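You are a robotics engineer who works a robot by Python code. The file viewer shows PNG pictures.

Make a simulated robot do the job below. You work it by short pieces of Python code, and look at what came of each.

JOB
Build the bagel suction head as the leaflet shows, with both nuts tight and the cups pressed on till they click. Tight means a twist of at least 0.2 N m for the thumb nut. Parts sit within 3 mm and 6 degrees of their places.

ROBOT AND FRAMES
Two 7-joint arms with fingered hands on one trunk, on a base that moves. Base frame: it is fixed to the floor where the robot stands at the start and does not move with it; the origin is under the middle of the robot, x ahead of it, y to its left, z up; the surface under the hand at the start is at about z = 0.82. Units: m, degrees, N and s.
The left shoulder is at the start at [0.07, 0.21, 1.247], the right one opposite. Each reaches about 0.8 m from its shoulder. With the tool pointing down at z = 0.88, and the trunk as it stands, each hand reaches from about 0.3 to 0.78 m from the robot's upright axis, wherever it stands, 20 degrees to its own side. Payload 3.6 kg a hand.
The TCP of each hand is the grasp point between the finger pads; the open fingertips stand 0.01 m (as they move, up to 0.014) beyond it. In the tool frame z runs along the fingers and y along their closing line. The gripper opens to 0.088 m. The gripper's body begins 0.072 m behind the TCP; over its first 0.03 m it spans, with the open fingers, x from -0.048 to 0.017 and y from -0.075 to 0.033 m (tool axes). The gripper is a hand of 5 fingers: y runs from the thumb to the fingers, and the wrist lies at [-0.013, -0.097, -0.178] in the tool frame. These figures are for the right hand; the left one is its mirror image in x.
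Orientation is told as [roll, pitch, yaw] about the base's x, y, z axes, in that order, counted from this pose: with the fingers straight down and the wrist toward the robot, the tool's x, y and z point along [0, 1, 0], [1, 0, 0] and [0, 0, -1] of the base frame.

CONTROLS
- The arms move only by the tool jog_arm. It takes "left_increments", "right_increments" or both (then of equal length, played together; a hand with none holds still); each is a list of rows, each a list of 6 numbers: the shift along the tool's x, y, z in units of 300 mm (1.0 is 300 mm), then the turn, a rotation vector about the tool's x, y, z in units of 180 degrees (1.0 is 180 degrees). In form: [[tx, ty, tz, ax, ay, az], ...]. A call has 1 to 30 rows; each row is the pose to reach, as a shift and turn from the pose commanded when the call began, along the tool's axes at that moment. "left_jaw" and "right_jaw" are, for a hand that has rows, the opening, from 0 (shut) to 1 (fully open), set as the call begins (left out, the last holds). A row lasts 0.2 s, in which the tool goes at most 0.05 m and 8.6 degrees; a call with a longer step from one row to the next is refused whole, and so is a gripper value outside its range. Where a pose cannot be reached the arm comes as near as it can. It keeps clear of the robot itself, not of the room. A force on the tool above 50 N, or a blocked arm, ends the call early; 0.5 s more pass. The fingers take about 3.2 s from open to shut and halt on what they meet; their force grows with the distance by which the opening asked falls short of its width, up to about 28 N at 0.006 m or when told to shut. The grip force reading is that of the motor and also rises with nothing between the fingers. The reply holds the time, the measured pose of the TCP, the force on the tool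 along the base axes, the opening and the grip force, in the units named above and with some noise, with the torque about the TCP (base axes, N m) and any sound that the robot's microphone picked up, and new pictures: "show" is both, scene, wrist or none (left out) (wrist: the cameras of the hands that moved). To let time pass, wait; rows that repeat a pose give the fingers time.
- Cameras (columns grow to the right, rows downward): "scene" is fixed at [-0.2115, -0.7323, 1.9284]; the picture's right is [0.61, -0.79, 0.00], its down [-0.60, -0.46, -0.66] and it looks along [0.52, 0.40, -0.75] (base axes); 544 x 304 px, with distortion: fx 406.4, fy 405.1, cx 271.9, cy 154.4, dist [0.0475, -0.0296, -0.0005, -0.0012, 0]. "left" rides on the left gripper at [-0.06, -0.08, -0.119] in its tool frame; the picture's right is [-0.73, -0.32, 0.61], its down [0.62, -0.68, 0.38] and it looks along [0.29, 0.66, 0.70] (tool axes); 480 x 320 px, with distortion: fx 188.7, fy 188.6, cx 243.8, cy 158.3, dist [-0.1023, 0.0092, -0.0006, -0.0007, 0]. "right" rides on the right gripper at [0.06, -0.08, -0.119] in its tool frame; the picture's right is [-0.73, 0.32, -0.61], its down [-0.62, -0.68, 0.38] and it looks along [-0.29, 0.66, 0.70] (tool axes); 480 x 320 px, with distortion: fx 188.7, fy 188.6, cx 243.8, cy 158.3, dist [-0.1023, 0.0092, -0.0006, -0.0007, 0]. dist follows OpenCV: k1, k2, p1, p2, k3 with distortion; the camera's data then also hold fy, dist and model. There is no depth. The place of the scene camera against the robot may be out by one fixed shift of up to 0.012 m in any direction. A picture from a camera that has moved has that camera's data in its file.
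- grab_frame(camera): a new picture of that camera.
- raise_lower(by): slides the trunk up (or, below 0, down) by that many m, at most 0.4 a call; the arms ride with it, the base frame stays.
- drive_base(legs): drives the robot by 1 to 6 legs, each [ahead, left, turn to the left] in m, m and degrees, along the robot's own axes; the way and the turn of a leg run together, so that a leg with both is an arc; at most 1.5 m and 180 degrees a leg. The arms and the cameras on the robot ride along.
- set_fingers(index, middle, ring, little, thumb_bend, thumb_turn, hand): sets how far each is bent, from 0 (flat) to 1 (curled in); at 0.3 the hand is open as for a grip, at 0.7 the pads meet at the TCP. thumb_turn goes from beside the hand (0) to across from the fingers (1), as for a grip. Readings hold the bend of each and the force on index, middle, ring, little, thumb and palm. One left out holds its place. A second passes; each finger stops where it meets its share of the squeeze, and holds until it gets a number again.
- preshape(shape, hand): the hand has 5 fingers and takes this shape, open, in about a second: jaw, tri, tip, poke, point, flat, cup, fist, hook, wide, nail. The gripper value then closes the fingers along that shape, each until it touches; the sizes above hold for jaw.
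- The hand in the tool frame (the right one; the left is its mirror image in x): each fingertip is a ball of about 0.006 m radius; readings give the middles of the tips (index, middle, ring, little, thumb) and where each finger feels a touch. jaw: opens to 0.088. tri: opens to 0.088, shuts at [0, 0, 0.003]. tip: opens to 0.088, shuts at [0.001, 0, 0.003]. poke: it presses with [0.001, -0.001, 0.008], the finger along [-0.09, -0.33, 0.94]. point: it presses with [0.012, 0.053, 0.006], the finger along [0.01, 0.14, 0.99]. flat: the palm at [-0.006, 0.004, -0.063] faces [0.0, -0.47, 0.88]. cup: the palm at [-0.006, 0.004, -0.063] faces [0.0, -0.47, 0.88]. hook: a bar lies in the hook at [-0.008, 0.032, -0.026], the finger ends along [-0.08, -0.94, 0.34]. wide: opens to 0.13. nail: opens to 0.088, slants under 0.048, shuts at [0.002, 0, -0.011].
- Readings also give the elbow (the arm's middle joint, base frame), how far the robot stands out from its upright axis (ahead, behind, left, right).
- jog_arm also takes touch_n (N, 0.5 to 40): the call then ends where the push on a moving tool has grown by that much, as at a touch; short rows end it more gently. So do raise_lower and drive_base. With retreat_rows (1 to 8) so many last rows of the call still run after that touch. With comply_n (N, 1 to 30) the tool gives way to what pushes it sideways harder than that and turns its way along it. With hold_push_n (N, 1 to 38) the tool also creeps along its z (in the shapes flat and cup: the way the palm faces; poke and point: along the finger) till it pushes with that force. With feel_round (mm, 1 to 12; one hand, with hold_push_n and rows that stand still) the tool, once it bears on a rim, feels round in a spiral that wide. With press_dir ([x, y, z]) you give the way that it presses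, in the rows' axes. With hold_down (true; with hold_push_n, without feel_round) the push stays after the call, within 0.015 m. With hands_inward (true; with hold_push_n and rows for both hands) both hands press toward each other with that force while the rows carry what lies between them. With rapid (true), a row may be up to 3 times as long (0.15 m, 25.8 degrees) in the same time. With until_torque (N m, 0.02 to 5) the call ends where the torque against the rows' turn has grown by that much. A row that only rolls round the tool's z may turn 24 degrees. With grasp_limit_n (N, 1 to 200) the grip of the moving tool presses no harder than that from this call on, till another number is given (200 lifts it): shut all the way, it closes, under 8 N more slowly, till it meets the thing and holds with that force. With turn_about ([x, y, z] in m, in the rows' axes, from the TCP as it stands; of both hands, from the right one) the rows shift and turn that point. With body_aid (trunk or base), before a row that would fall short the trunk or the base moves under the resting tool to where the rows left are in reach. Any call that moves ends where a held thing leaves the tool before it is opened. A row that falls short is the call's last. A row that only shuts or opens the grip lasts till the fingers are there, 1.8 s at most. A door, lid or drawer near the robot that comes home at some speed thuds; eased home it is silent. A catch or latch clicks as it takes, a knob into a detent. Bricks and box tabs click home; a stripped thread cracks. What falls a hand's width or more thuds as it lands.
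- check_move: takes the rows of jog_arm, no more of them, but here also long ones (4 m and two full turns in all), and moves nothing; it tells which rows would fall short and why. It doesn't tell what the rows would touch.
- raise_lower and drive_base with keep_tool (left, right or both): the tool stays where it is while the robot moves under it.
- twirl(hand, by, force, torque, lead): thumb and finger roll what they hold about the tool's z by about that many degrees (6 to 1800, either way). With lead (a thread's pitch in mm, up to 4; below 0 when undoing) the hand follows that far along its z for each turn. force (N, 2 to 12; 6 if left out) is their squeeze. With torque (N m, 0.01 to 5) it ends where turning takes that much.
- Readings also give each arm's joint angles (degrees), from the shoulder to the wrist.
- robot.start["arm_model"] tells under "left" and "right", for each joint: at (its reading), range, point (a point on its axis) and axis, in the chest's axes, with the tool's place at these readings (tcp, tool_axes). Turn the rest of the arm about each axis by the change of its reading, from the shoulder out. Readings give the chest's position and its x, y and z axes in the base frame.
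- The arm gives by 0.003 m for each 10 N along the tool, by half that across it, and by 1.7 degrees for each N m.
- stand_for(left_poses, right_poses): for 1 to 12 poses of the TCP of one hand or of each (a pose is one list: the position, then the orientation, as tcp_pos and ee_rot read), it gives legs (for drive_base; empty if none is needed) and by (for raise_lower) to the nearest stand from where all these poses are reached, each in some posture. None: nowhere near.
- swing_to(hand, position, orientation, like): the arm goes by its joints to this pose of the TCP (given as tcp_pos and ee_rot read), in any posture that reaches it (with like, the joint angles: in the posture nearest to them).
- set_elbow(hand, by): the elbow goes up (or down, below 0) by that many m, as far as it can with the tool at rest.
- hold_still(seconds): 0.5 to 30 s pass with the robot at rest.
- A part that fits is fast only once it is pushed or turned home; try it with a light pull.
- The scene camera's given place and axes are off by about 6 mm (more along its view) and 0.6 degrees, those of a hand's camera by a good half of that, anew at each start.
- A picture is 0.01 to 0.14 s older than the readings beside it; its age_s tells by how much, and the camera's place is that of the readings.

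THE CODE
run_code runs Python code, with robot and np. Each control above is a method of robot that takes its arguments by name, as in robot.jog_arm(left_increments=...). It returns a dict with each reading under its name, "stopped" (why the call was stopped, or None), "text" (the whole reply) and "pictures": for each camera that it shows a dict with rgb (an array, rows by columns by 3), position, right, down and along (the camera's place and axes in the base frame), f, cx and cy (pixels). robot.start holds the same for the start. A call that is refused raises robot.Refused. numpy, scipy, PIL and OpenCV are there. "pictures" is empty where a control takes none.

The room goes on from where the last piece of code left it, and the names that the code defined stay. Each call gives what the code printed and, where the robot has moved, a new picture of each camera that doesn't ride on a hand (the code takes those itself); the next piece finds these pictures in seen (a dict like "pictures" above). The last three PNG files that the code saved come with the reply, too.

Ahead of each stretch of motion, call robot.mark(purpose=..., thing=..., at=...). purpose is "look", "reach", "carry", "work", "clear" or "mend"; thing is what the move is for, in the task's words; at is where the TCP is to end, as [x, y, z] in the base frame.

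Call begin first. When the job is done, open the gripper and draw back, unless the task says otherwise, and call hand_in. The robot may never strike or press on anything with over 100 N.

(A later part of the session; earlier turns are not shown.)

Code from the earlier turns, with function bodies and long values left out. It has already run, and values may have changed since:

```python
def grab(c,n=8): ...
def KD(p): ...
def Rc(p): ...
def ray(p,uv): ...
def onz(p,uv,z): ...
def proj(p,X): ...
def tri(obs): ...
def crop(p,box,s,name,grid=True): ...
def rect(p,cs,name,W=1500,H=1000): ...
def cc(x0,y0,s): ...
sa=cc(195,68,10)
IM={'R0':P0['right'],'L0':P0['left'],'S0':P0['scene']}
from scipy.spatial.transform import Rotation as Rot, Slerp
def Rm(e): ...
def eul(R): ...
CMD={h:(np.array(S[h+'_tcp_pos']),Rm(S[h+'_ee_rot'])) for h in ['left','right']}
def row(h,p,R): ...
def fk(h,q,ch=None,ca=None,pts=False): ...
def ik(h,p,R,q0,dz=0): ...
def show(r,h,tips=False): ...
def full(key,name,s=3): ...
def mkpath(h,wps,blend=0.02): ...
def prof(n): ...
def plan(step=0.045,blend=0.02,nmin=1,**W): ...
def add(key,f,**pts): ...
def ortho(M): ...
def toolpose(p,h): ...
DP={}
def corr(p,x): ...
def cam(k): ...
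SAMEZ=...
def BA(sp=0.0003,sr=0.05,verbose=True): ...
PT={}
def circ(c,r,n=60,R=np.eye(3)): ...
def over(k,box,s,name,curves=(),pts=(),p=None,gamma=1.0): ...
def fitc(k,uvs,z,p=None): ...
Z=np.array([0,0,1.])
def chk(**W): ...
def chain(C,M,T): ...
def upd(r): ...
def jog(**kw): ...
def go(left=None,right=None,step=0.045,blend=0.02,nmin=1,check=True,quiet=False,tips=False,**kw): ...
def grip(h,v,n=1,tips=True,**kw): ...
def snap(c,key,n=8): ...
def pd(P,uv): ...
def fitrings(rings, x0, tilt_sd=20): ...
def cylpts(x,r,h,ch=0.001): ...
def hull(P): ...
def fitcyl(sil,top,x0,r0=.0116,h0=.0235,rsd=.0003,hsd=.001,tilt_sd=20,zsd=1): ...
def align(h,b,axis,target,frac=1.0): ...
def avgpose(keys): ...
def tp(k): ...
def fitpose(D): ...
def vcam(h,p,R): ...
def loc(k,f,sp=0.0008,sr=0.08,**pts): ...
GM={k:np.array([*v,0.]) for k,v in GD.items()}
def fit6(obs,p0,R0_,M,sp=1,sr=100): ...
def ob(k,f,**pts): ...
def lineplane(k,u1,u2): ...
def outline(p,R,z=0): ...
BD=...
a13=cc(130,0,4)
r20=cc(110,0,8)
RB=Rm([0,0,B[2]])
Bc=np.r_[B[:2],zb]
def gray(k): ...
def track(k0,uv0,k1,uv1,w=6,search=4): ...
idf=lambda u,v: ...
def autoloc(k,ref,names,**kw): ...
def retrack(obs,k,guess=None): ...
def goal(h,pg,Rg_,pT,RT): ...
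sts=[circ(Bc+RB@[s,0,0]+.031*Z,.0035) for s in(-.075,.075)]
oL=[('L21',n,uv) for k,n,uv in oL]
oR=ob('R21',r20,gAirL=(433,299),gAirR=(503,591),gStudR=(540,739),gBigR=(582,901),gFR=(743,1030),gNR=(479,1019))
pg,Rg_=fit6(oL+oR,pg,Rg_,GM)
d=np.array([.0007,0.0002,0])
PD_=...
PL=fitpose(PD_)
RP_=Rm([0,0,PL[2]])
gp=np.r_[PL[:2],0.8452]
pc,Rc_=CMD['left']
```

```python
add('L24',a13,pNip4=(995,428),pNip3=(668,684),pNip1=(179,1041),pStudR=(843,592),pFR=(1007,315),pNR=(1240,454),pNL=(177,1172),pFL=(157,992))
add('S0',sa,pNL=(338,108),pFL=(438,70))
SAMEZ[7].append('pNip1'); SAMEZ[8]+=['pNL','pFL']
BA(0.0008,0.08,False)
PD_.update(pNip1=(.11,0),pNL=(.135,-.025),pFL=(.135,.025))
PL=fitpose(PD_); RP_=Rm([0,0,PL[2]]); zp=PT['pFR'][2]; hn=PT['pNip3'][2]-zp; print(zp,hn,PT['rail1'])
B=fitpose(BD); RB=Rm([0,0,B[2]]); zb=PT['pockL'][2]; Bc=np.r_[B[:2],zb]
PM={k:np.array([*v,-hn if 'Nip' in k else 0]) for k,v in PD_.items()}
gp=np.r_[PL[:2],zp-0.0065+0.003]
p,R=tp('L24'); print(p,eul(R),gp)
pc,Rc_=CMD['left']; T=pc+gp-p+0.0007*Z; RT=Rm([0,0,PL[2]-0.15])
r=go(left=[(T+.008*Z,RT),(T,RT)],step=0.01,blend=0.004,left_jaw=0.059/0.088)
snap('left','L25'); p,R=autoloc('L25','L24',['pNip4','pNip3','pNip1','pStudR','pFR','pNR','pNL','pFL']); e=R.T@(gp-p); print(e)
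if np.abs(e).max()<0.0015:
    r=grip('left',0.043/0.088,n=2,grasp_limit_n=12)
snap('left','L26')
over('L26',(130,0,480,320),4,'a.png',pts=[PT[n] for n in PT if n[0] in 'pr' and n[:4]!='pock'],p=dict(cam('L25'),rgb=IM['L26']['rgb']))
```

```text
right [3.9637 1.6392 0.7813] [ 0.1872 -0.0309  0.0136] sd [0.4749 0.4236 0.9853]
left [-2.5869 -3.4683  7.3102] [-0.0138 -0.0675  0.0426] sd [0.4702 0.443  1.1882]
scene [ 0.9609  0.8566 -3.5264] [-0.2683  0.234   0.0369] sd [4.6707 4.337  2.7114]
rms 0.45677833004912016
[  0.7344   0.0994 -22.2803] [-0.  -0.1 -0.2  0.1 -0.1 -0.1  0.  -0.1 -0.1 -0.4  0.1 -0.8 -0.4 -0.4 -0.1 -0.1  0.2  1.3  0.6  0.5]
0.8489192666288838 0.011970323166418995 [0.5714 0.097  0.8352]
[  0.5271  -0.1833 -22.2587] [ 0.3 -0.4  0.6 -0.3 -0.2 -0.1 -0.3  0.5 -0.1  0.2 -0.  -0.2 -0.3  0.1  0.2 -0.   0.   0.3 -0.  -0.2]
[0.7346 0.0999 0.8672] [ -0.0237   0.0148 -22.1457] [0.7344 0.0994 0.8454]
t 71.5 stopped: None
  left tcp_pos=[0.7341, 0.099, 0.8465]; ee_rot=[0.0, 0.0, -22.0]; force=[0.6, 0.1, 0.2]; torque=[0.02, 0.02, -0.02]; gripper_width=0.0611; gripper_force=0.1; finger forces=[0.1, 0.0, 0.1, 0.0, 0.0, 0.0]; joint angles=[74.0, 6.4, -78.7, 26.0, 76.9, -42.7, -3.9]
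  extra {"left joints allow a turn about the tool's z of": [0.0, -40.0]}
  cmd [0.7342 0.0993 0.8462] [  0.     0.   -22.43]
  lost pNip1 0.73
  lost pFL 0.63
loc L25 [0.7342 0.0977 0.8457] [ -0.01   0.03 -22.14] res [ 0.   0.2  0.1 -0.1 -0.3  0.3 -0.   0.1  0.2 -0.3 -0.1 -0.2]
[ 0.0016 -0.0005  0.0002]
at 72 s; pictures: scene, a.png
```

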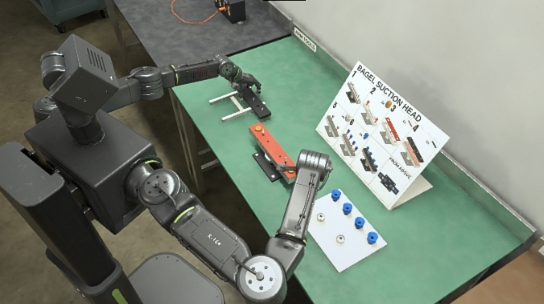

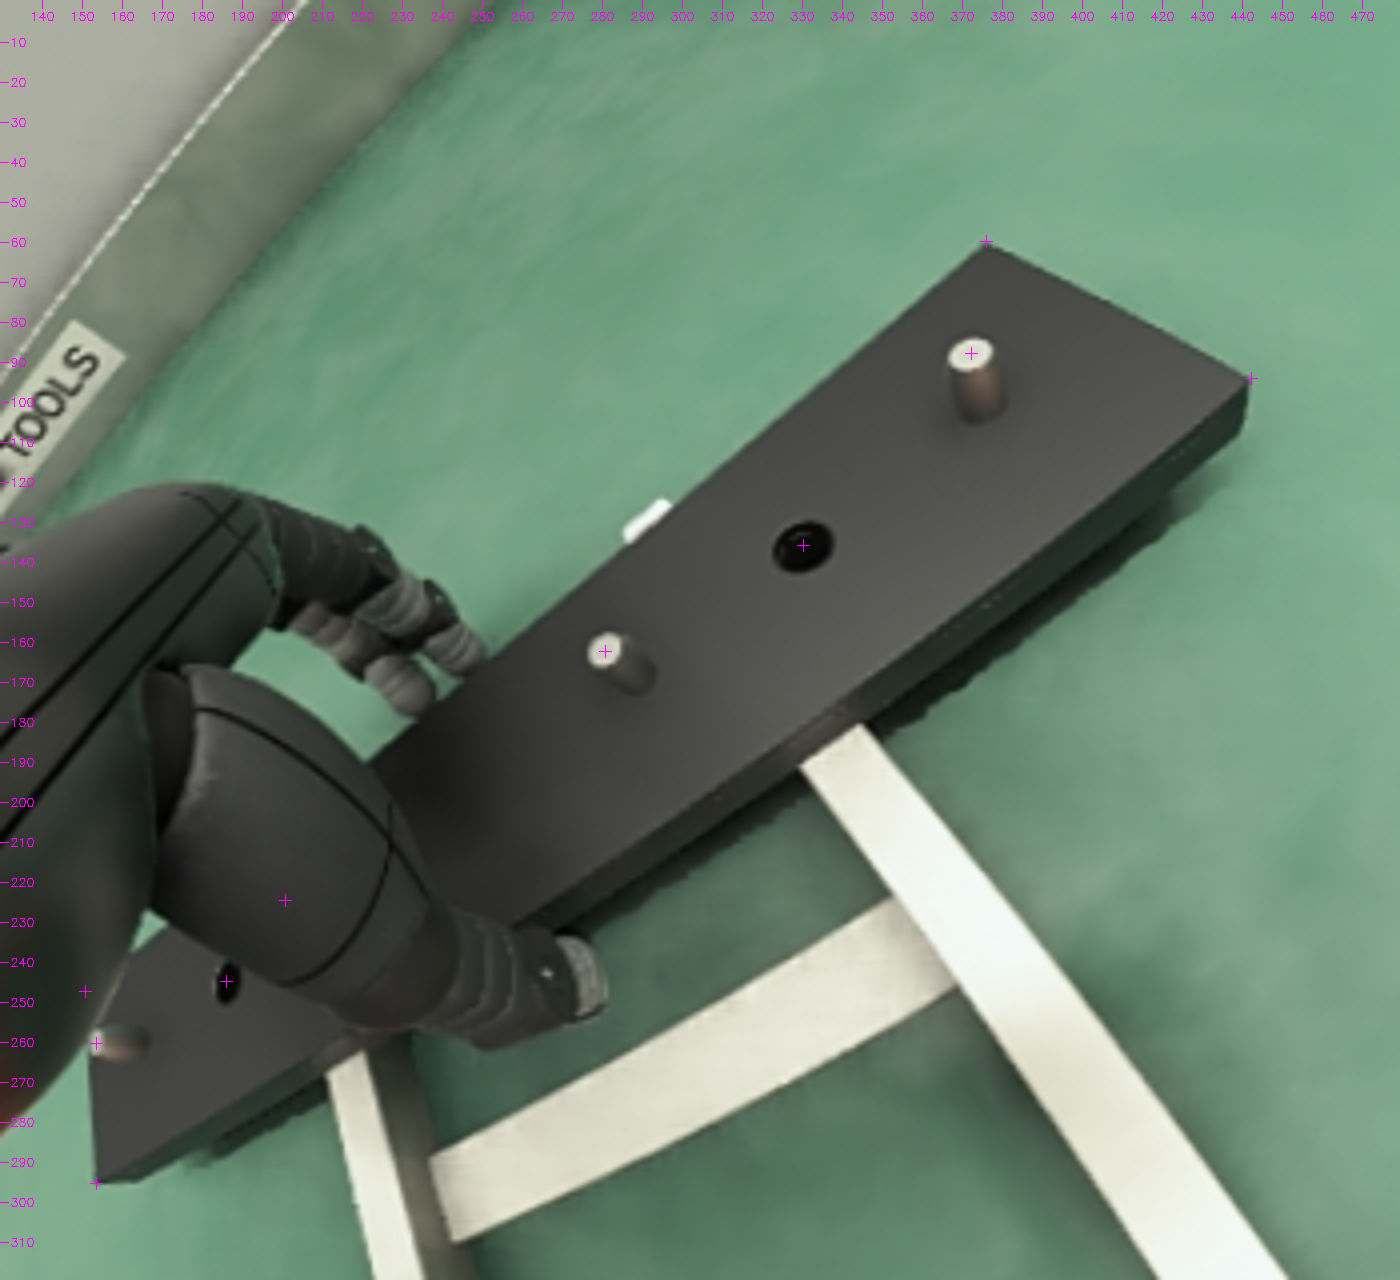

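```python
pc,Rc_=CMD['left']
r=jog(left_increments=[row('left',pc+Rc_[:,0]*0.0013,Rc_)]*6,left_jaw=0.043/0.088,grasp_limit_n=12); show(r,'left',True)
ff=r['left_finger forces']
if r['left_gripper_width']>0.043 and min(ff[0],ff[1])>2:
    robot.mark(purpose='carry',thing='black plate onto the studs',at=[B[0],B[1],zb+.014])
    pc,Rc_=CMD['left']
    r=go(left=[(pc+.018*Z,Rc_)],step=0.008,tips=True)
snap('left','L27'); over('L27',(130,0,480,320),4,'a.png',gamma=0.7)
```

```text
t 73.3 stopped: None
  left tcp_pos=[0.7333, 0.1004, 0.8465]; ee_rot=[0.0, 0.0, -22.0]; force=[-0.2, 0.4, -0.7]; torque=[0.0, -0.01, 0.01]; gripper_width=0.044; gripper_force=7.4; finger forces=[4.6, 4.4, 0.0, 0.0, 9.0, 0.1]; joint angles=[74.1, 6.6, -78.6, 26.1, 76.9, -42.8, -4.0]; fingertips=[[-0.0082, 0.027, 0.0032], [0.0067, 0.027, 0.0026], [0.0208, -0.0064, -0.0515], [0.0308, -0.0065, -0.0575], [0.0007, -0.0308, 0.0023]]; bend=[0.51, 0.51, 0.99, 1.0, 0.49, 1.0]
  extra {'left_mean force': [0.2, -0.02, -0.17], 'left_touch': [[-0.0083, 0.0246, 0.0031], [0.007, 0.0246, 0.0037], None, None, [-0.0001, -0.0264, 0.0031]], 'right_mean force': [0.02, 0.36, 0.04], "left joints allow a turn about the tool's z of": [0.0, -40.0]}
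t 74.7 stopped: None
  left tcp_pos=[0.735, 0.1005, 0.8652]; ee_rot=[0.0, 0.0, -22.1]; force=[0.2, -0.1, -2.3]; torque=[0.02, -0.02, -0.01]; gripper_width=0.0444; gripper_force=6.3; finger forces=[3.5, 3.0, 0.0, 0.0, 6.4, 0.1]; joint angles=[76.1, 8.9, -82.3, 30.4, 78.7, -43.7, -0.7]; fingertips=[[-0.0075, 0.0267, 0.0029], [0.0067, 0.027, 0.0026], [0.0212, -0.004, -0.0549], [0.0309, -0.0038, -0.059], [0.0007, -0.0308, 0.0023]]; bend=[0.51, 0.51, 1.0, 1.0, 0.49, 1.0]
  extra {'left_touch': [[-0.0062, 0.0233, 0.0031], [0.0071, 0.0235, 0.0037], None, None, [0.0001, -0.0277, 0.0034]], "left joints allow a turn about the tool's z of": [0.0, -50.0]}
  cmd [0.7347 0.1005 0.8642] [  0.     0.   -22.43]
at 75 s; pictures: scene, a.png
```

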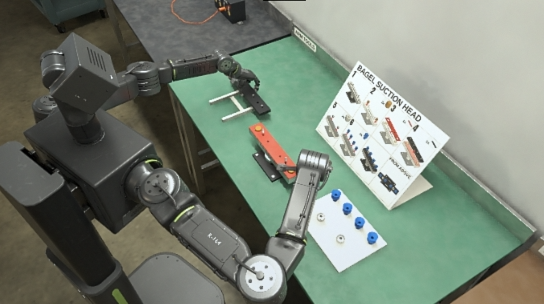

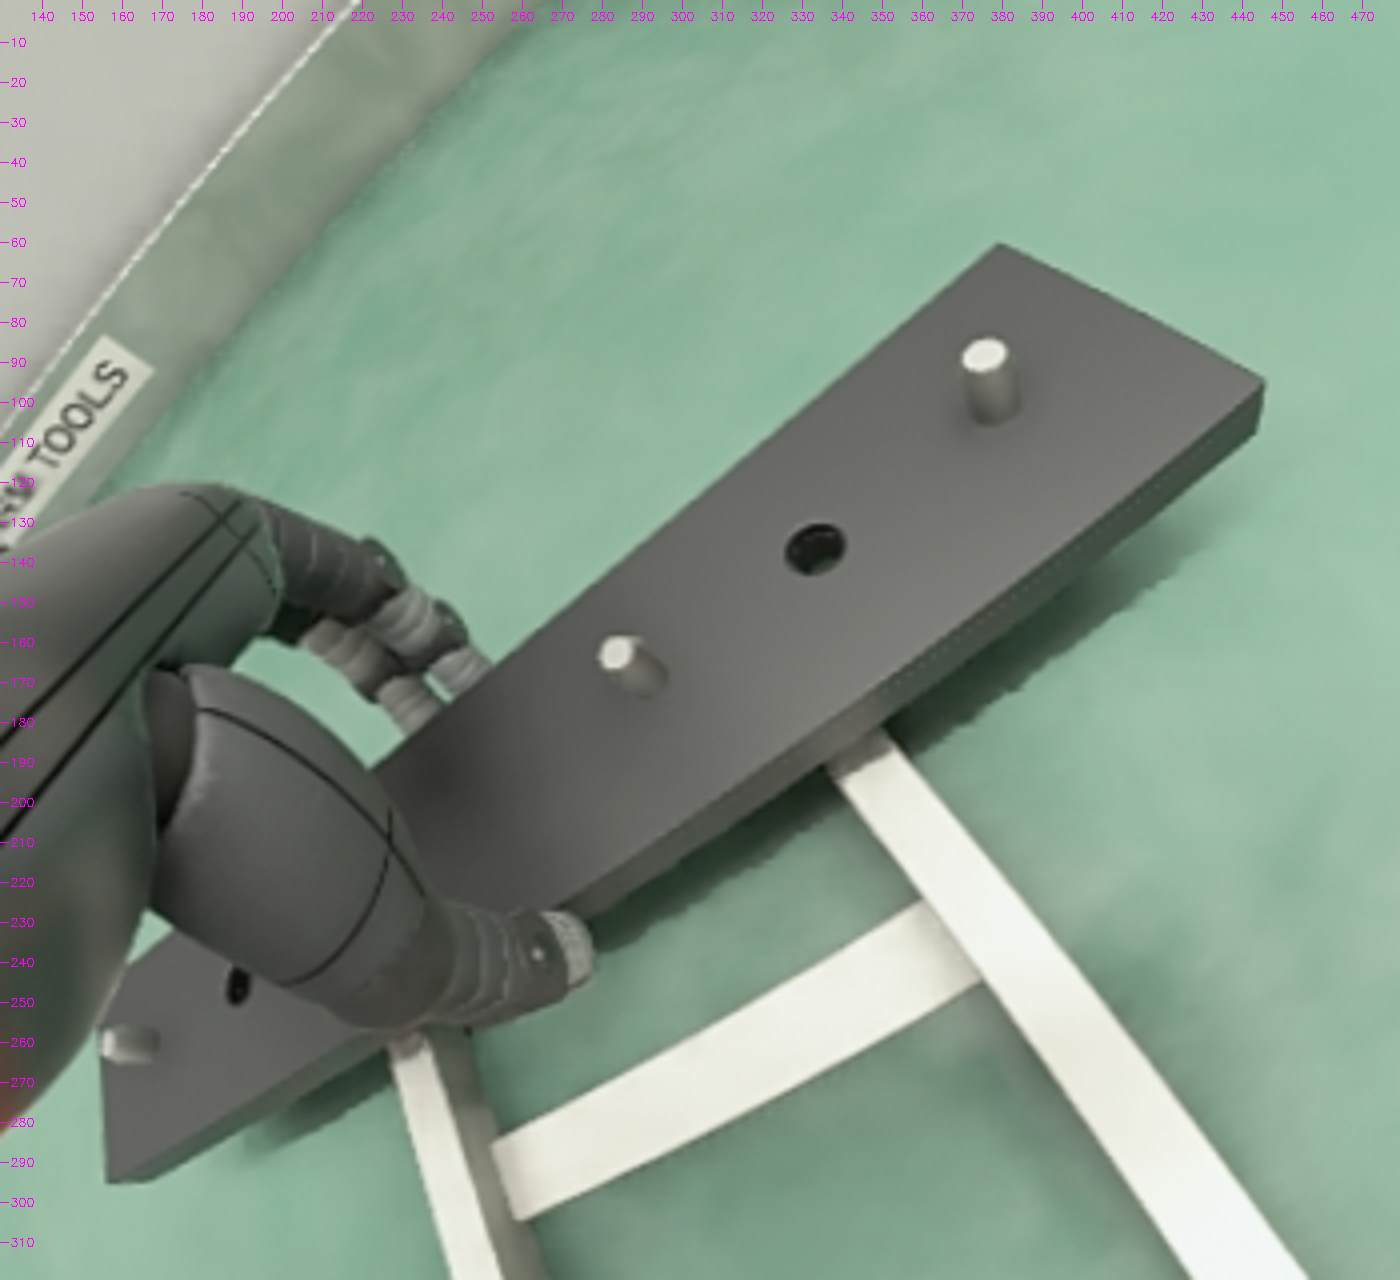

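```python
p,R=tp('L27')
oP=ob('L27',a13,pNip4=(985,355),pNip3=(617,654),pNip1=(108,1043),pStudR=(815,549),pStudL=(238,985),pFR=(1000,241),pNR=(1267,380),pNL=(106,1184))
pg,Rg_=fit6(oP,p,R,PM); print(R.T@(pg-p),Rot.from_matrix(R.T@Rg_).as_rotvec(degrees=True))
pc,Rc_=CMD['left']; T=np.r_[B[:2],0.946]
r=go(left=[(np.r_[pc[:2],0.962],RB),(np.r_[T[:2],0.962],RB),(T,RB)],step=0.032,blend=0.03,tips=True)
snap('left','L28');snap('right','R28')
RK=['R13','R20','R21','R22','R23','R24','R28']; avgpose(RK)
autoloc('R28','R20',['boltL','boltR'],sp=.0005); DP['R28']=DP['R20']
p,R=autoloc('L28','L20',['boltL','boltR','matFL','cup1'])
oP2=retrack(oP,'L28'); print([(n,(uv-dict((x[1],x[2]) for x in oP)[n]).round(1)) for k,n,uv in oP2])
pg,Rg_=fit6(oP2,p,R,PM)
for n in['pStudL','pStudR']: print(n,RB.T@(pg+Rg_@(PM[n]+[0,0,.014])-Bc))
over('L28',(130,0,480,320),4,'a.png',[outline(pg,Rg_),outline(Bc+.003*Z,RB)],pts=[PT[n] for n in['boltL','boltR','matFL']],gamma=.8)
over('R28',(110,0,230,150),8,'b.png',[outline(pg,Rg_)],pts=[pg+Rg_@v for v in PM.values()]+[PT['boltL'],PT['boltR']],gamma=.8)
```

```text
pose [0.7342 0.101  0.8668] rel [ 0.35 -0.28  0.17] res [-0.2  0.4 -0.  -0.2  0.   0.  -0.  -0.1  0.2 -0.4 -0.2 -0.2  0.3  0.1 -0.1  0.4] sd [0.1 0.2 0.2] [0.2 0.5 0.1]
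[ 0.0005 -0.0012 -0.0015] [ 0.2459 -0.3568  0.3369]
t 79.3 stopped: None
  left tcp_pos=[0.5269, -0.1823, 0.948]; ee_rot=[0.0, 0.1, -21.9]; force=[1.0, 0.7, -1.9]; torque=[0.0, -0.06, 0.02]; gripper_width=0.0444; gripper_force=7.0; finger forces=[3.5, 3.0, 0.0, 0.0, 6.4, 0.1]; joint angles=[85.9, -5.4, -92.2, 76.9, 52.6, -70.4, 67.3]; fingertips=[[-0.0075, 0.0267, 0.0029], [0.0067, 0.027, 0.0026], [0.0212, -0.004, -0.0549], [0.0309, -0.0038, -0.059], [0.0007, -0.0308, 0.0023]]; bend=[0.51, 0.5, 1.0, 1.0, 0.49, 1.0]
  extra {'left_touch': [[-0.0071, 0.0234, 0.0024], [0.0072, 0.0236, 0.0031], None, None, [-0.0007, -0.0273, 0.0029]], "left joints allow a turn about the tool's z of": [90.0, -40.0]}
  cmd [ 0.5271 -0.1833  0.946 ] [  0.     0.   -22.26]
pose sd [0.0001 0.     0.    ]
loc R28 [ 0.4113 -0.402   1.0219] [ 0.12 -0.01 20.2 ] res [-0.  -0.   0.   0.1]
  lost matFL 0.88
loc L28 [ 0.5265 -0.1836  0.9468] [ -0.     0.11 -22.04] res [-0.   0.1  0.  -0.1  0.3  0.1]
  lost pNip1 0.83
  lost pStudR 0.82
  lost pFR 0.83
  lost pNL 0.72
[('pNip4', array([-2.2, -3.8])), ('pNip3', array([-1.8, -0.4])), ('pStudL', array([2.3, 0.6])), ('pNR', array([-0.1, -5.3]))]
pose [ 0.5255 -0.1824  0.9487] rel [-2.13 -2.36 -0.34] res [-0.   0.   0.1  0.1 -0.1 -0.1 -0.  -0.1] sd [0.2 0.2 0.3] [0.7 1.3 0.1]
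pStudL [ 0.0746 -0.0017 -0.0357]
pStudR [-0.0753 -0.001  -0.0419]
at 79 s; pictures: scene, a.png, b.png
```

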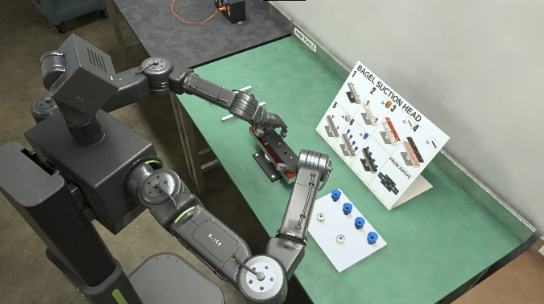

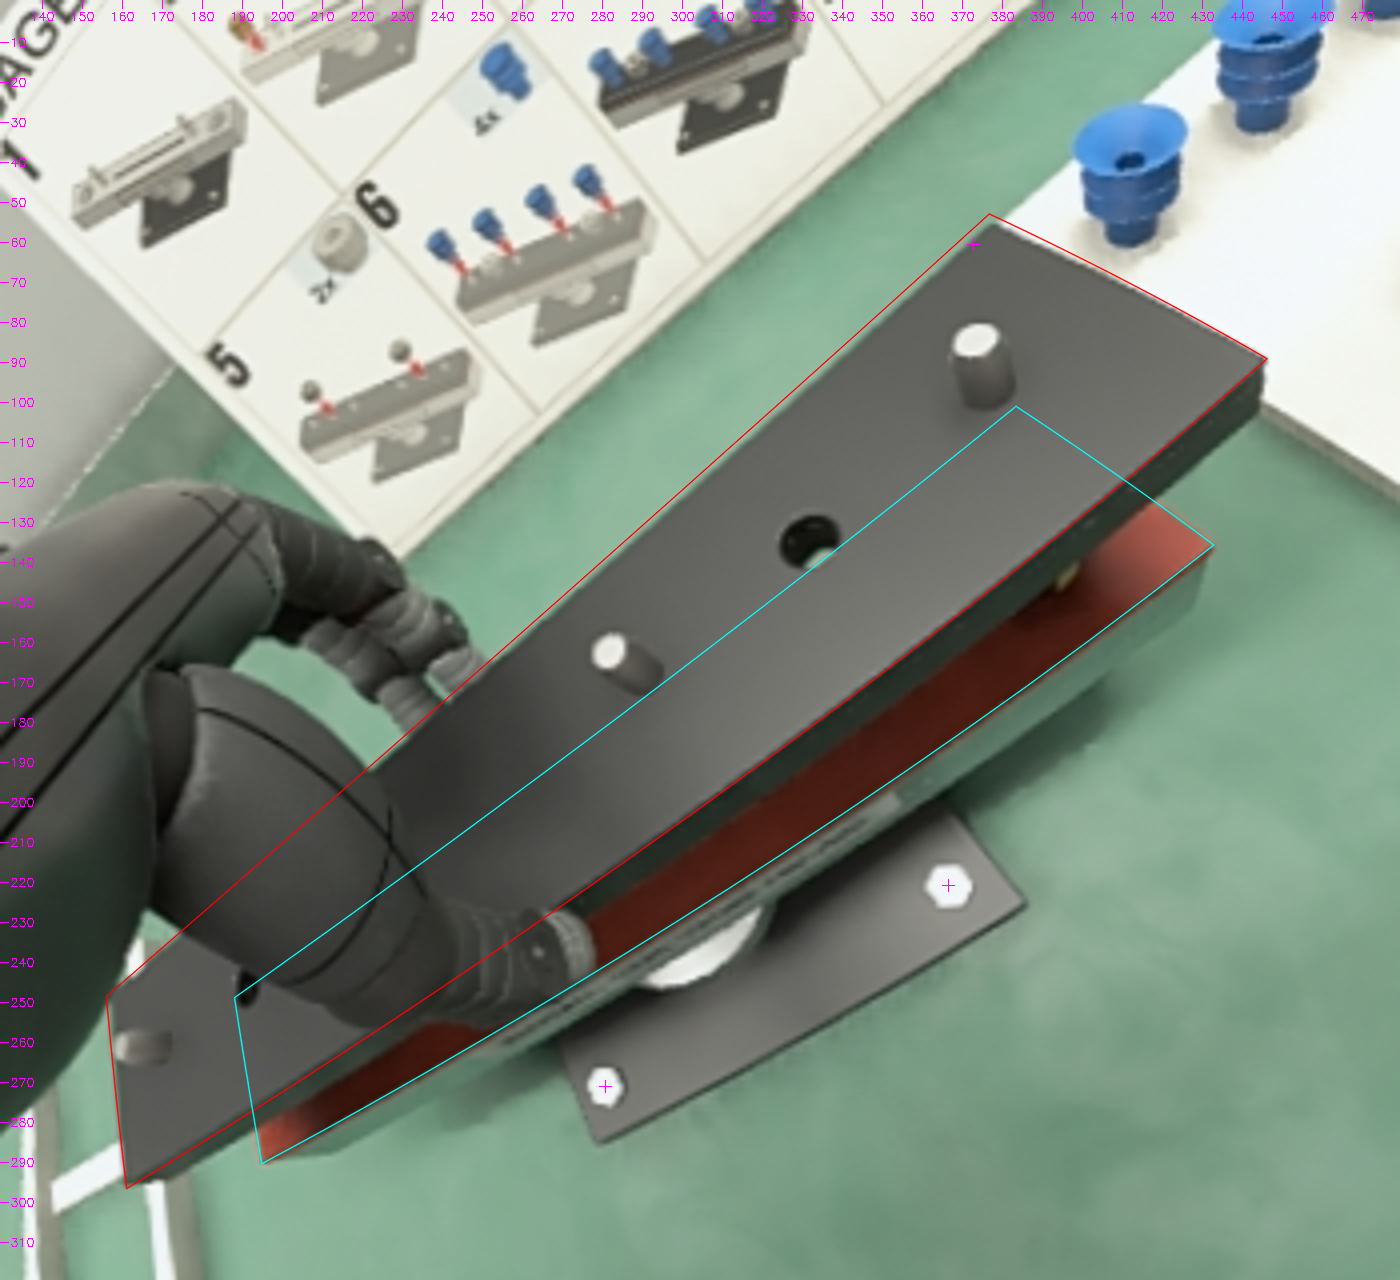

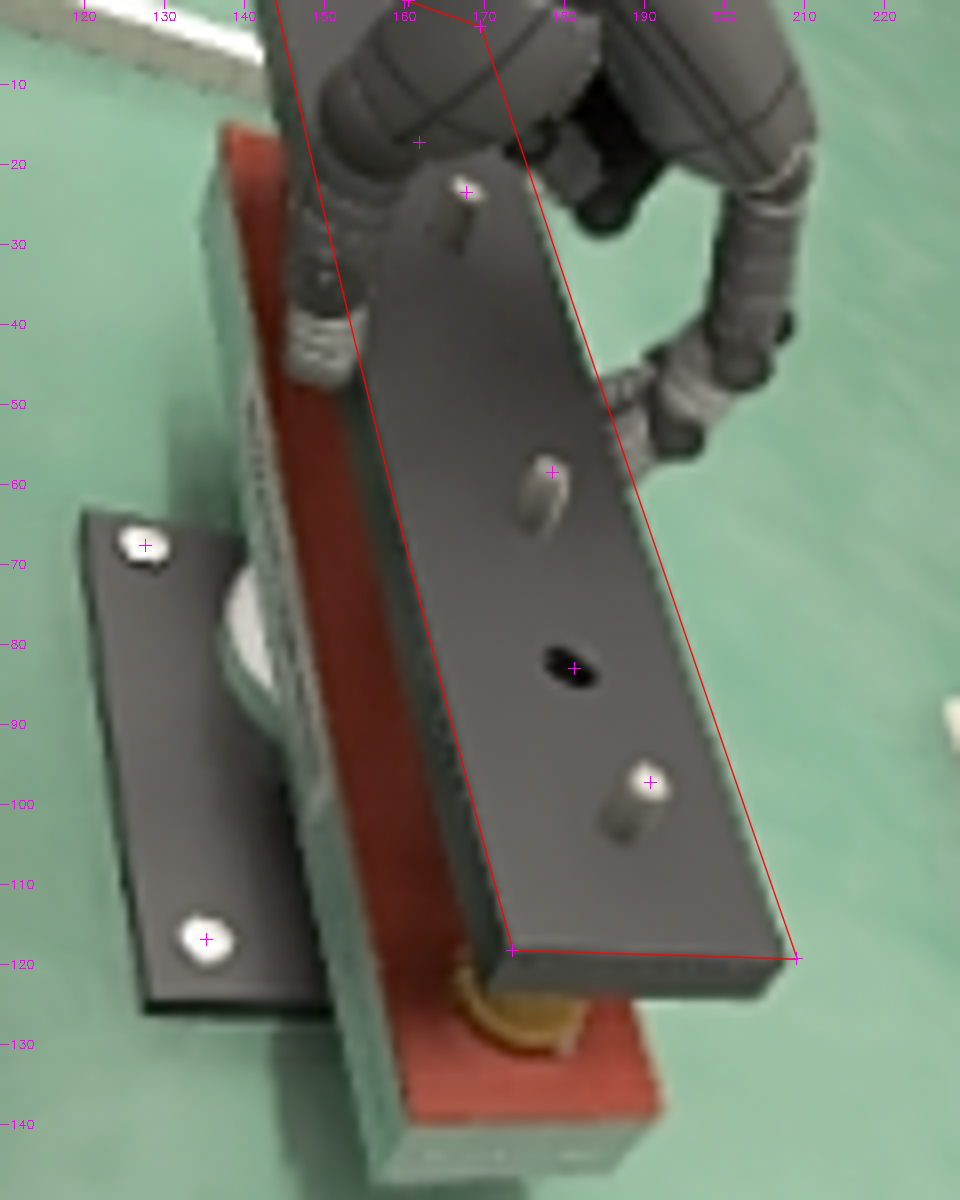

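```python
oP=ob('L28',a13,pNip4=(976,340),pNip3=(609,651),pNip1=(121,1046),pStudR=(810,542),pStudL=(247,987),pFR=(992,222),pNR=(1268,360),pNL=(122,1185))
oPR=ob('R28',r20,pNip2=(467,189),pNip3=(551,470),pNip4=(649,781),pStudR=(571,668),pFR=(790,961),pNR=(510,951))
pg,Rg_=fit6(oP+oPR,pg,Rg_,PM)
def rep():
    for n in['pStudL','pStudR']: print(n,RB.T@(pg+Rg_@(PM[n]+[0,0,.014])-Bc))
rep()
pT,RT=goal('left',pg,Rg_,Bc+(0.014+0.0355)*Z,RB@Rot.from_rotvec([0,.6,0],degrees=True).as_matrix())
pold,Rold=pg,Rg_; p_,R_=tp('L28'); tg=R_.T@(pg-p_); Rtg=R_.T@Rg_
r=go(left=[(pT,RT)],step=0.006,blend=0.001)
def remeasure(i,ref):
    global oP,oPR,pg,Rg_,tg,Rtg
    L,Rk='L%d'%i,'R%d'%i
    snap('left',L,4);snap('right',Rk,4)
    for q in['position','right','down','along']: IM[Rk][q]=IM['R28'][q]
    DP[Rk]=DP['R28']
    p,R=autoloc(L,'L%d'%ref,['boltL','boltR','cup1'])
    oP=retrack(oP,L); g0,G0=p+R@tg,R@Rtg
    oPR=retrack(oPR,Rk,lambda n:proj(cam(Rk),g0+G0@PM[n])[0])
    pg,Rg_=fit6(oP+oPR,g0,G0,PM); rep(); tg=R.T@(pg-p); Rtg=R.T@Rg_
    over(L,(130,0,480,320),4,'a.png',[outline(pg,Rg_),outline(Bc+.003*Z,RB)]+sts,pts=[PT[n] for n in['boltL','boltR','matFL']],gamma=.8)
    over(Rk,(110,0,230,150),8,'b.png',[outline(pg,Rg_)]+sts,pts=[pg+Rg_@v for v in PM.values()]+[PT['boltL'],PT['boltR']],gamma=.8)
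remeasure(29,28)
```

```text
pose [ 0.5255 -0.1823  0.9485] rel [-0.04 -2.26 -0.06] res [-0.   0.5  0.1  0.4 -0.2  0.2 -0.5 -0.1 -0.2 -0.3  0.  -0.4  0.3 -0.2 -0.   0.3  0.3  0.6  0.3  0.5  0.1  0.4  0.2  0.1  0.1  0.2 -0.  -0.5] sd [0.1 0.1 0.2] [0.2 0.4 0.1]
pStudL [ 0.0747 -0.0019 -0.0357]
pStudR [-0.0751 -0.0017 -0.0416]
t 80.7 stopped: None
  left tcp_pos=[0.5291, -0.1833, 0.945]; ee_rot=[2.7, -0.2, -22.1]; force=[0.5, 0.0, -1.2]; torque=[0.0, 0.0, -0.01]; gripper_width=0.0446; gripper_force=7.4; finger forces=[3.4, 3.7, 0.1, 0.1, 7.0, 0.0]; joint angles=[86.2, -7.1, -93.2, 74.9, 52.0, -71.4, 66.3]
  extra {'left_touch': [[-0.0068, 0.0229, 0.004], [0.0068, 0.0231, 0.0033], None, None, [0.0008, -0.0276, 0.0034]], "left joints allow a turn about the tool's z of": [90.0, -30.0]}
  cmd [ 0.5287 -0.1842  0.9429] [  2.86   0.04 -22.32]
loc L29 [ 0.5293 -0.1843  0.9437] [  2.72  -0.1  -22.05] res [ 0.1 -0.1  0.2  0.3 -0.1 -0.1]
  lost pNip1 0.71
  lost pStudR 0.75
  lost pFR 0.8
  lost pNR 0.67
  lost pNL 0.7
  lost pNip2 0.78
pose [ 0.5281 -0.1832  0.9457] rel [-0.78  2.76 -0.32] res [ 0.2  0.   0.   0.5 -0.2 -0.   0.4  0.5  0.2 -0.1  0.1 -0.2  0.3  0.4  0.2 -0.3] sd [0.3 0.1 0.3] [0.4 1.  0.1]
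pStudL [ 0.076   0.0006 -0.0394]
pStudR [-0.0738  0.0015 -0.0322]
at 81 s; pictures: scene, a.png, b.png
```

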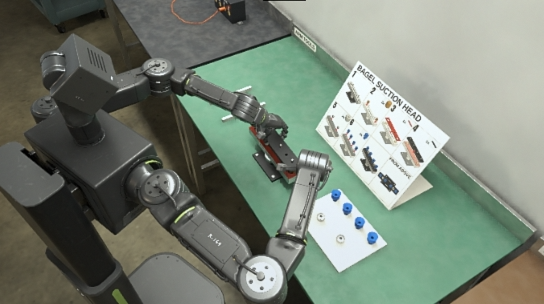

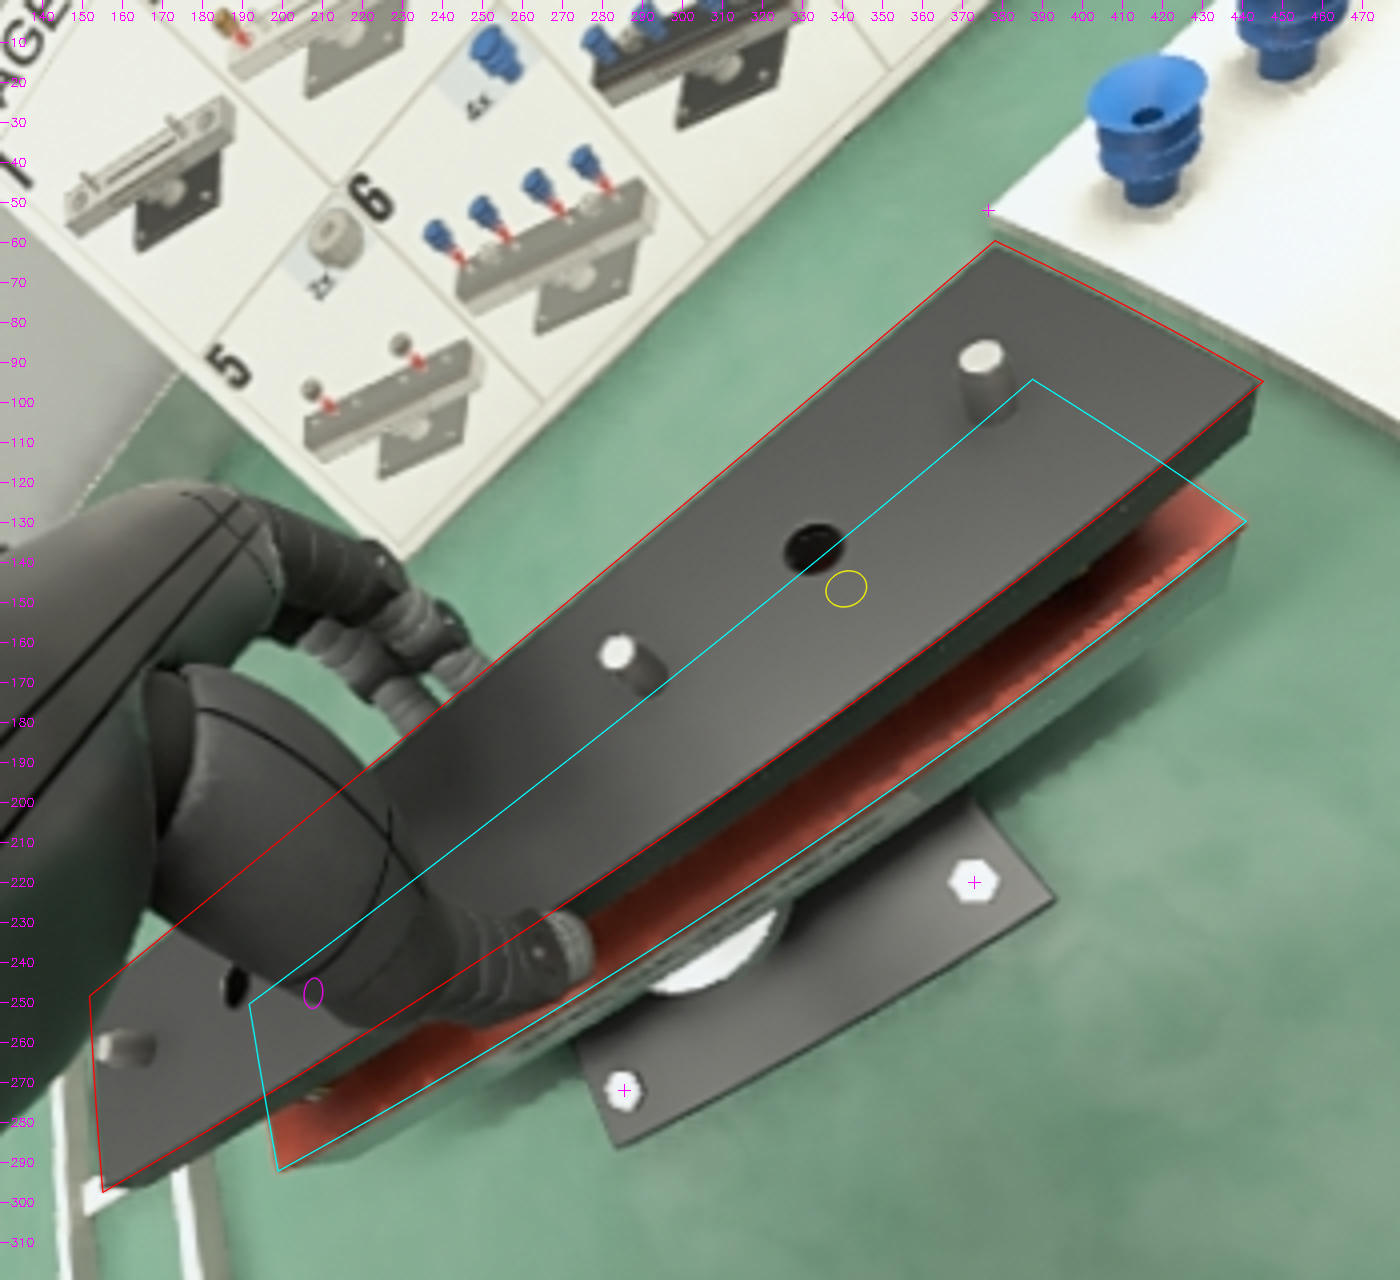

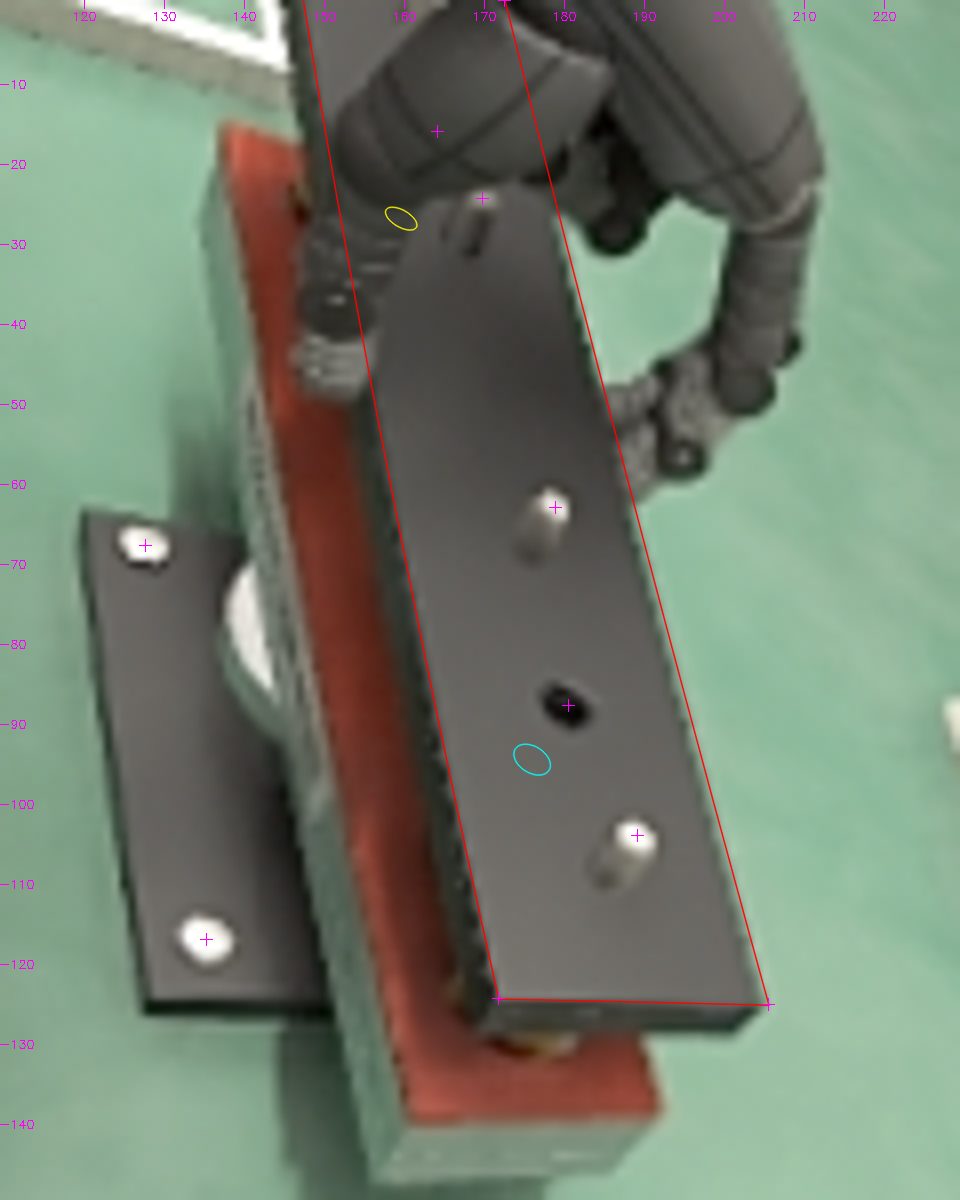

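```python
oP=ob('L29',a13,pNip4=(981,356),pNip3=(617,652),pNip1=(103,1047),pStudR=(814,549),pStudL=(236,987),pFR=(996,243),pNR=(1260,382),pNL=(103,1188))
oPR=ob('R29',r20,pNip3=(553,506),pNip4=(636,835),pStudR=(566,706),pFR=(764,1005),pNR=(497,998))
pg,Rg_=fit6(oP+oPR,pg,Rg_,PM); rep()
for i in range(3):
    snap('left','Lx',1); print([(n,(uv-dict((x[1],x[2]) for x in oP)[n]).round(1)) for k,n,uv in retrack(oP[:3],'Lx')])
remeasure(30,29)
```

```text
pose [ 0.5284 -0.1833  0.9454] rel [-0.31  2.77 -0.21] res [ 0.1  0.5 -0.2  0.4  0.3 -0.1 -0.3 -0.  -0.1 -0.4 -0.3 -0.1  0.6  0.  -0.2  0.4  0.4  0.3  0.1  0.2  0.3  0.1  0.4  0.1  0.1  0. ] sd [0.1 0.1 0.2] [0.2 0.4 0.1]
pStudL [ 0.0761  0.0009 -0.0392]
pStudR [-0.0737  0.0015 -0.0319]
[('pNip4', array([0., 0.])), ('pNip3', array([0., 0.])), ('pNip1', array([0., 0.]))]
[('pNip4', array([0., 0.])), ('pNip3', array([0., 0.])), ('pNip1', array([0., 0.]))]
[('pNip4', array([0., 0.])), ('pNip3', array([0., 0.])), ('pNip1', array([0., 0.]))]
loc L30 [ 0.5294 -0.1844  0.9437] [  2.73  -0.1  -22.05] res [0.1 0.1 0.1 0.1 0.1 0. ]
pose [ 0.5285 -0.1833  0.9455] rel [-0.32  2.78 -0.2 ] res [ 0.1  0.5 -0.2  0.4  0.3 -0.1 -0.3 -0.  -0.1 -0.4 -0.3 -0.1  0.6  0.  -0.2  0.4  0.5  0.3  0.2  0.2  0.4  0.1  0.5  0.1  0.2  0. ] sd [0.1 0.1 0.2] [0.2 0.4 0.1]
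pStudL [ 0.0761  0.001  -0.0392]
pStudR [-0.0737  0.0016 -0.0319]
at 81 s; pictures: a.png, b.png
```

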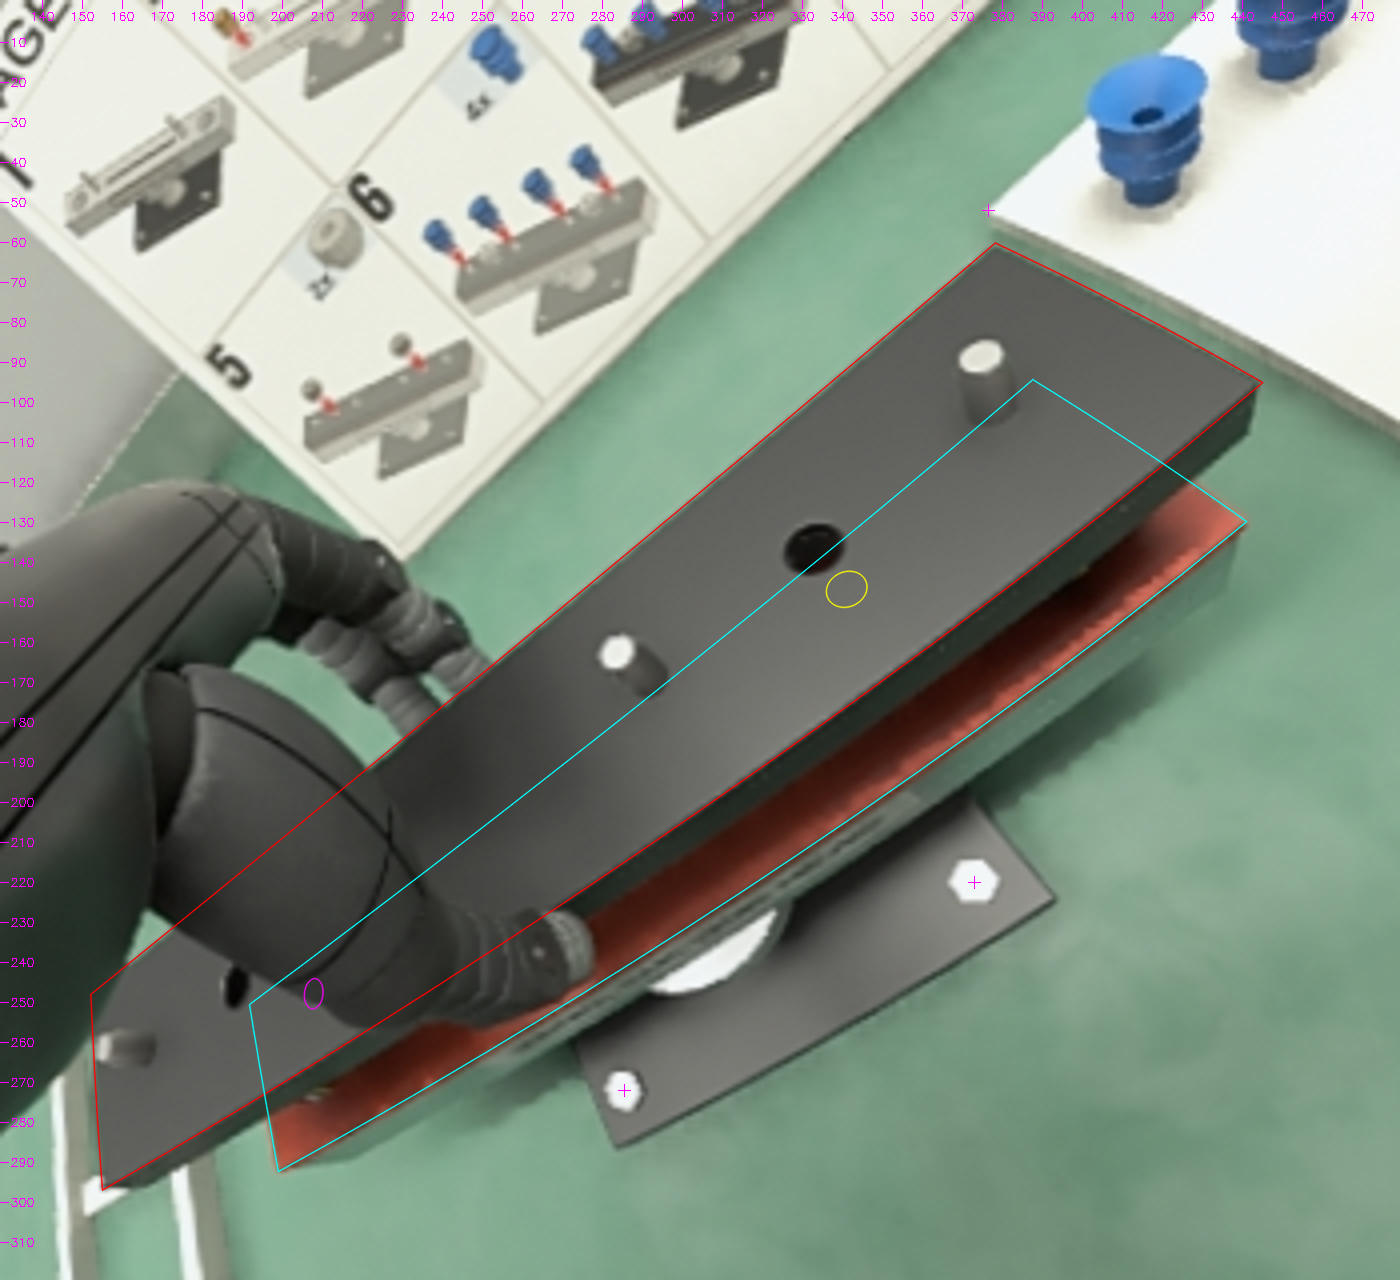

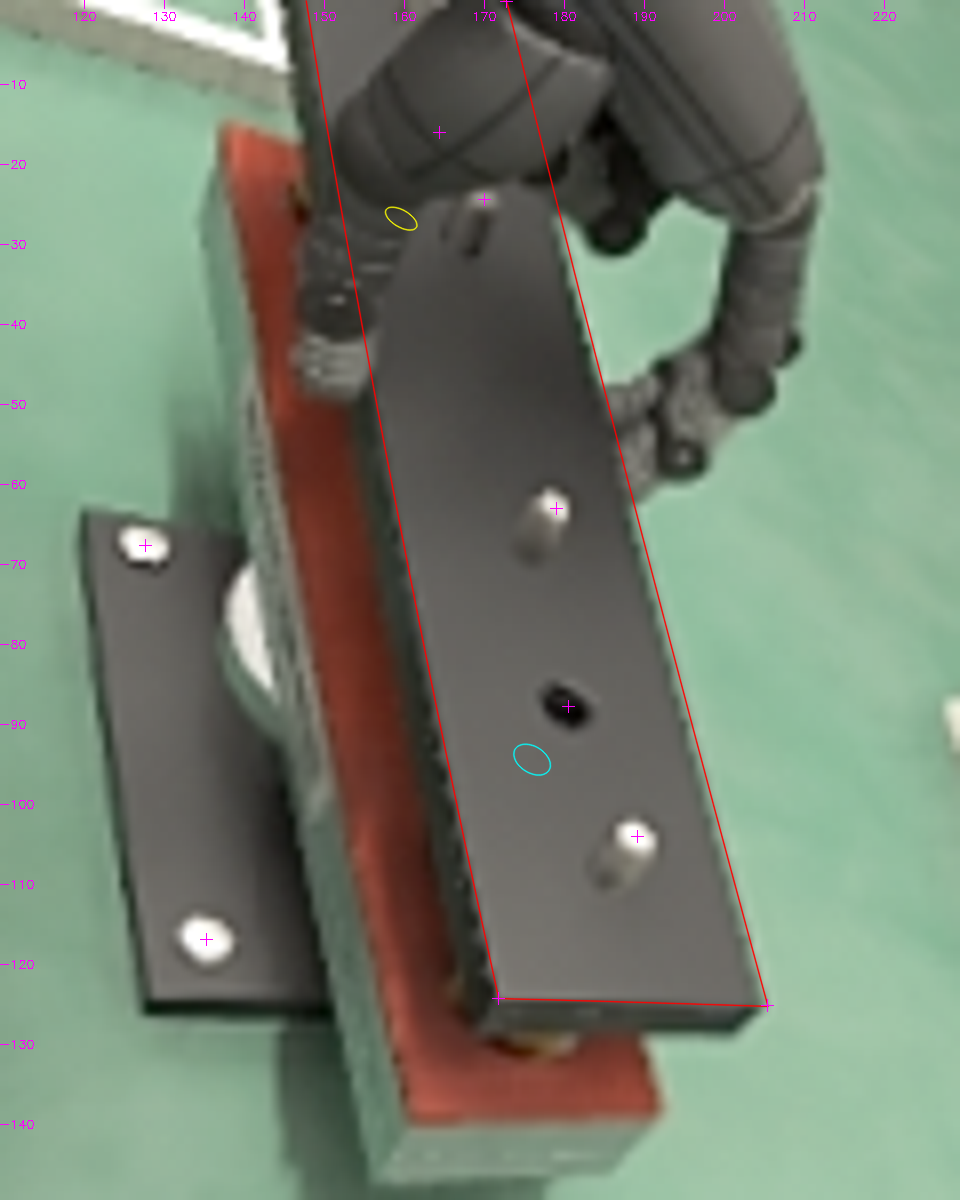

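```python
Rw=RB@Rot.from_rotvec([0,1.2,0],degrees=True).as_matrix()
pT,RT=goal('left',pg+Rg_@[0,0,.014],Rg_,Bc+0.035*Z+np.array([0.0003,0,0]),Rw)
r=go(left=[(pT,RT),(pT-.011*Z,RT)],step=0.0025,blend=0.0005,touch_n=4,tips=True)
remeasure(31,30)
```

```text
t 83.2 stopped: None
  left tcp_pos=[0.529, -0.185, 0.9327]; ee_rot=[1.4, 0.3, -22.1]; force=[0.8, -0.6, -2.0]; torque=[-0.01, 0.01, -0.02]; gripper_width=0.0446; gripper_force=7.4; finger forces=[3.7, 3.8, 0.0, 0.0, 7.3, 0.0]; joint angles=[84.6, -6.9, -93.3, 74.6, 51.4, -70.1, 66.6]; fingertips=[[-0.008, 0.0266, 0.0033], [0.0084, 0.0272, 0.0024], [0.0212, -0.004, -0.0549], [0.0309, -0.0038, -0.059], [0.0007, -0.0308, 0.0023]]; bend=[0.51, 0.51, 1.0, 1.0, 0.49, 1.0]
  extra {'left_touch': [[-0.0076, 0.0235, 0.0031], [0.0082, 0.0227, 0.0023], None, None, [-0.0002, -0.027, 0.0033]], "left joints allow a turn about the tool's z of": [90.0, -40.0]}
  cmd [ 0.5275 -0.1846  0.9313] [  1.28   0.36 -22.53]
loc L31 [ 0.5283 -0.1858  0.9324] [  1.41   0.41 -22.09] res [ 0.   0.1 -0.  -0.  -0.2 -0.1]
  lost pStudR 0.49
  lost pNL 0.71
  lost pStudR 0.45
pose [ 0.5272 -0.1844  0.9344] rel [0.55 1.11 0.3 ] res [-0.2  0.8 -0.4  0.6 -0.1  0.1 -0.1 -0.2  0.2 -0.2  0.5 -0.2  0.5  0.1  0.4  0.5  0.5  0.3  0.5  0.2] sd [0.2 0.1 0.2] [0.2 0.4 0.1]
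pStudL [ 0.0743  0.0008 -0.0259]
pStudR [-0.0757 -0.     -0.023 ]
at 83 s; pictures: scene, a.png, b.png
```

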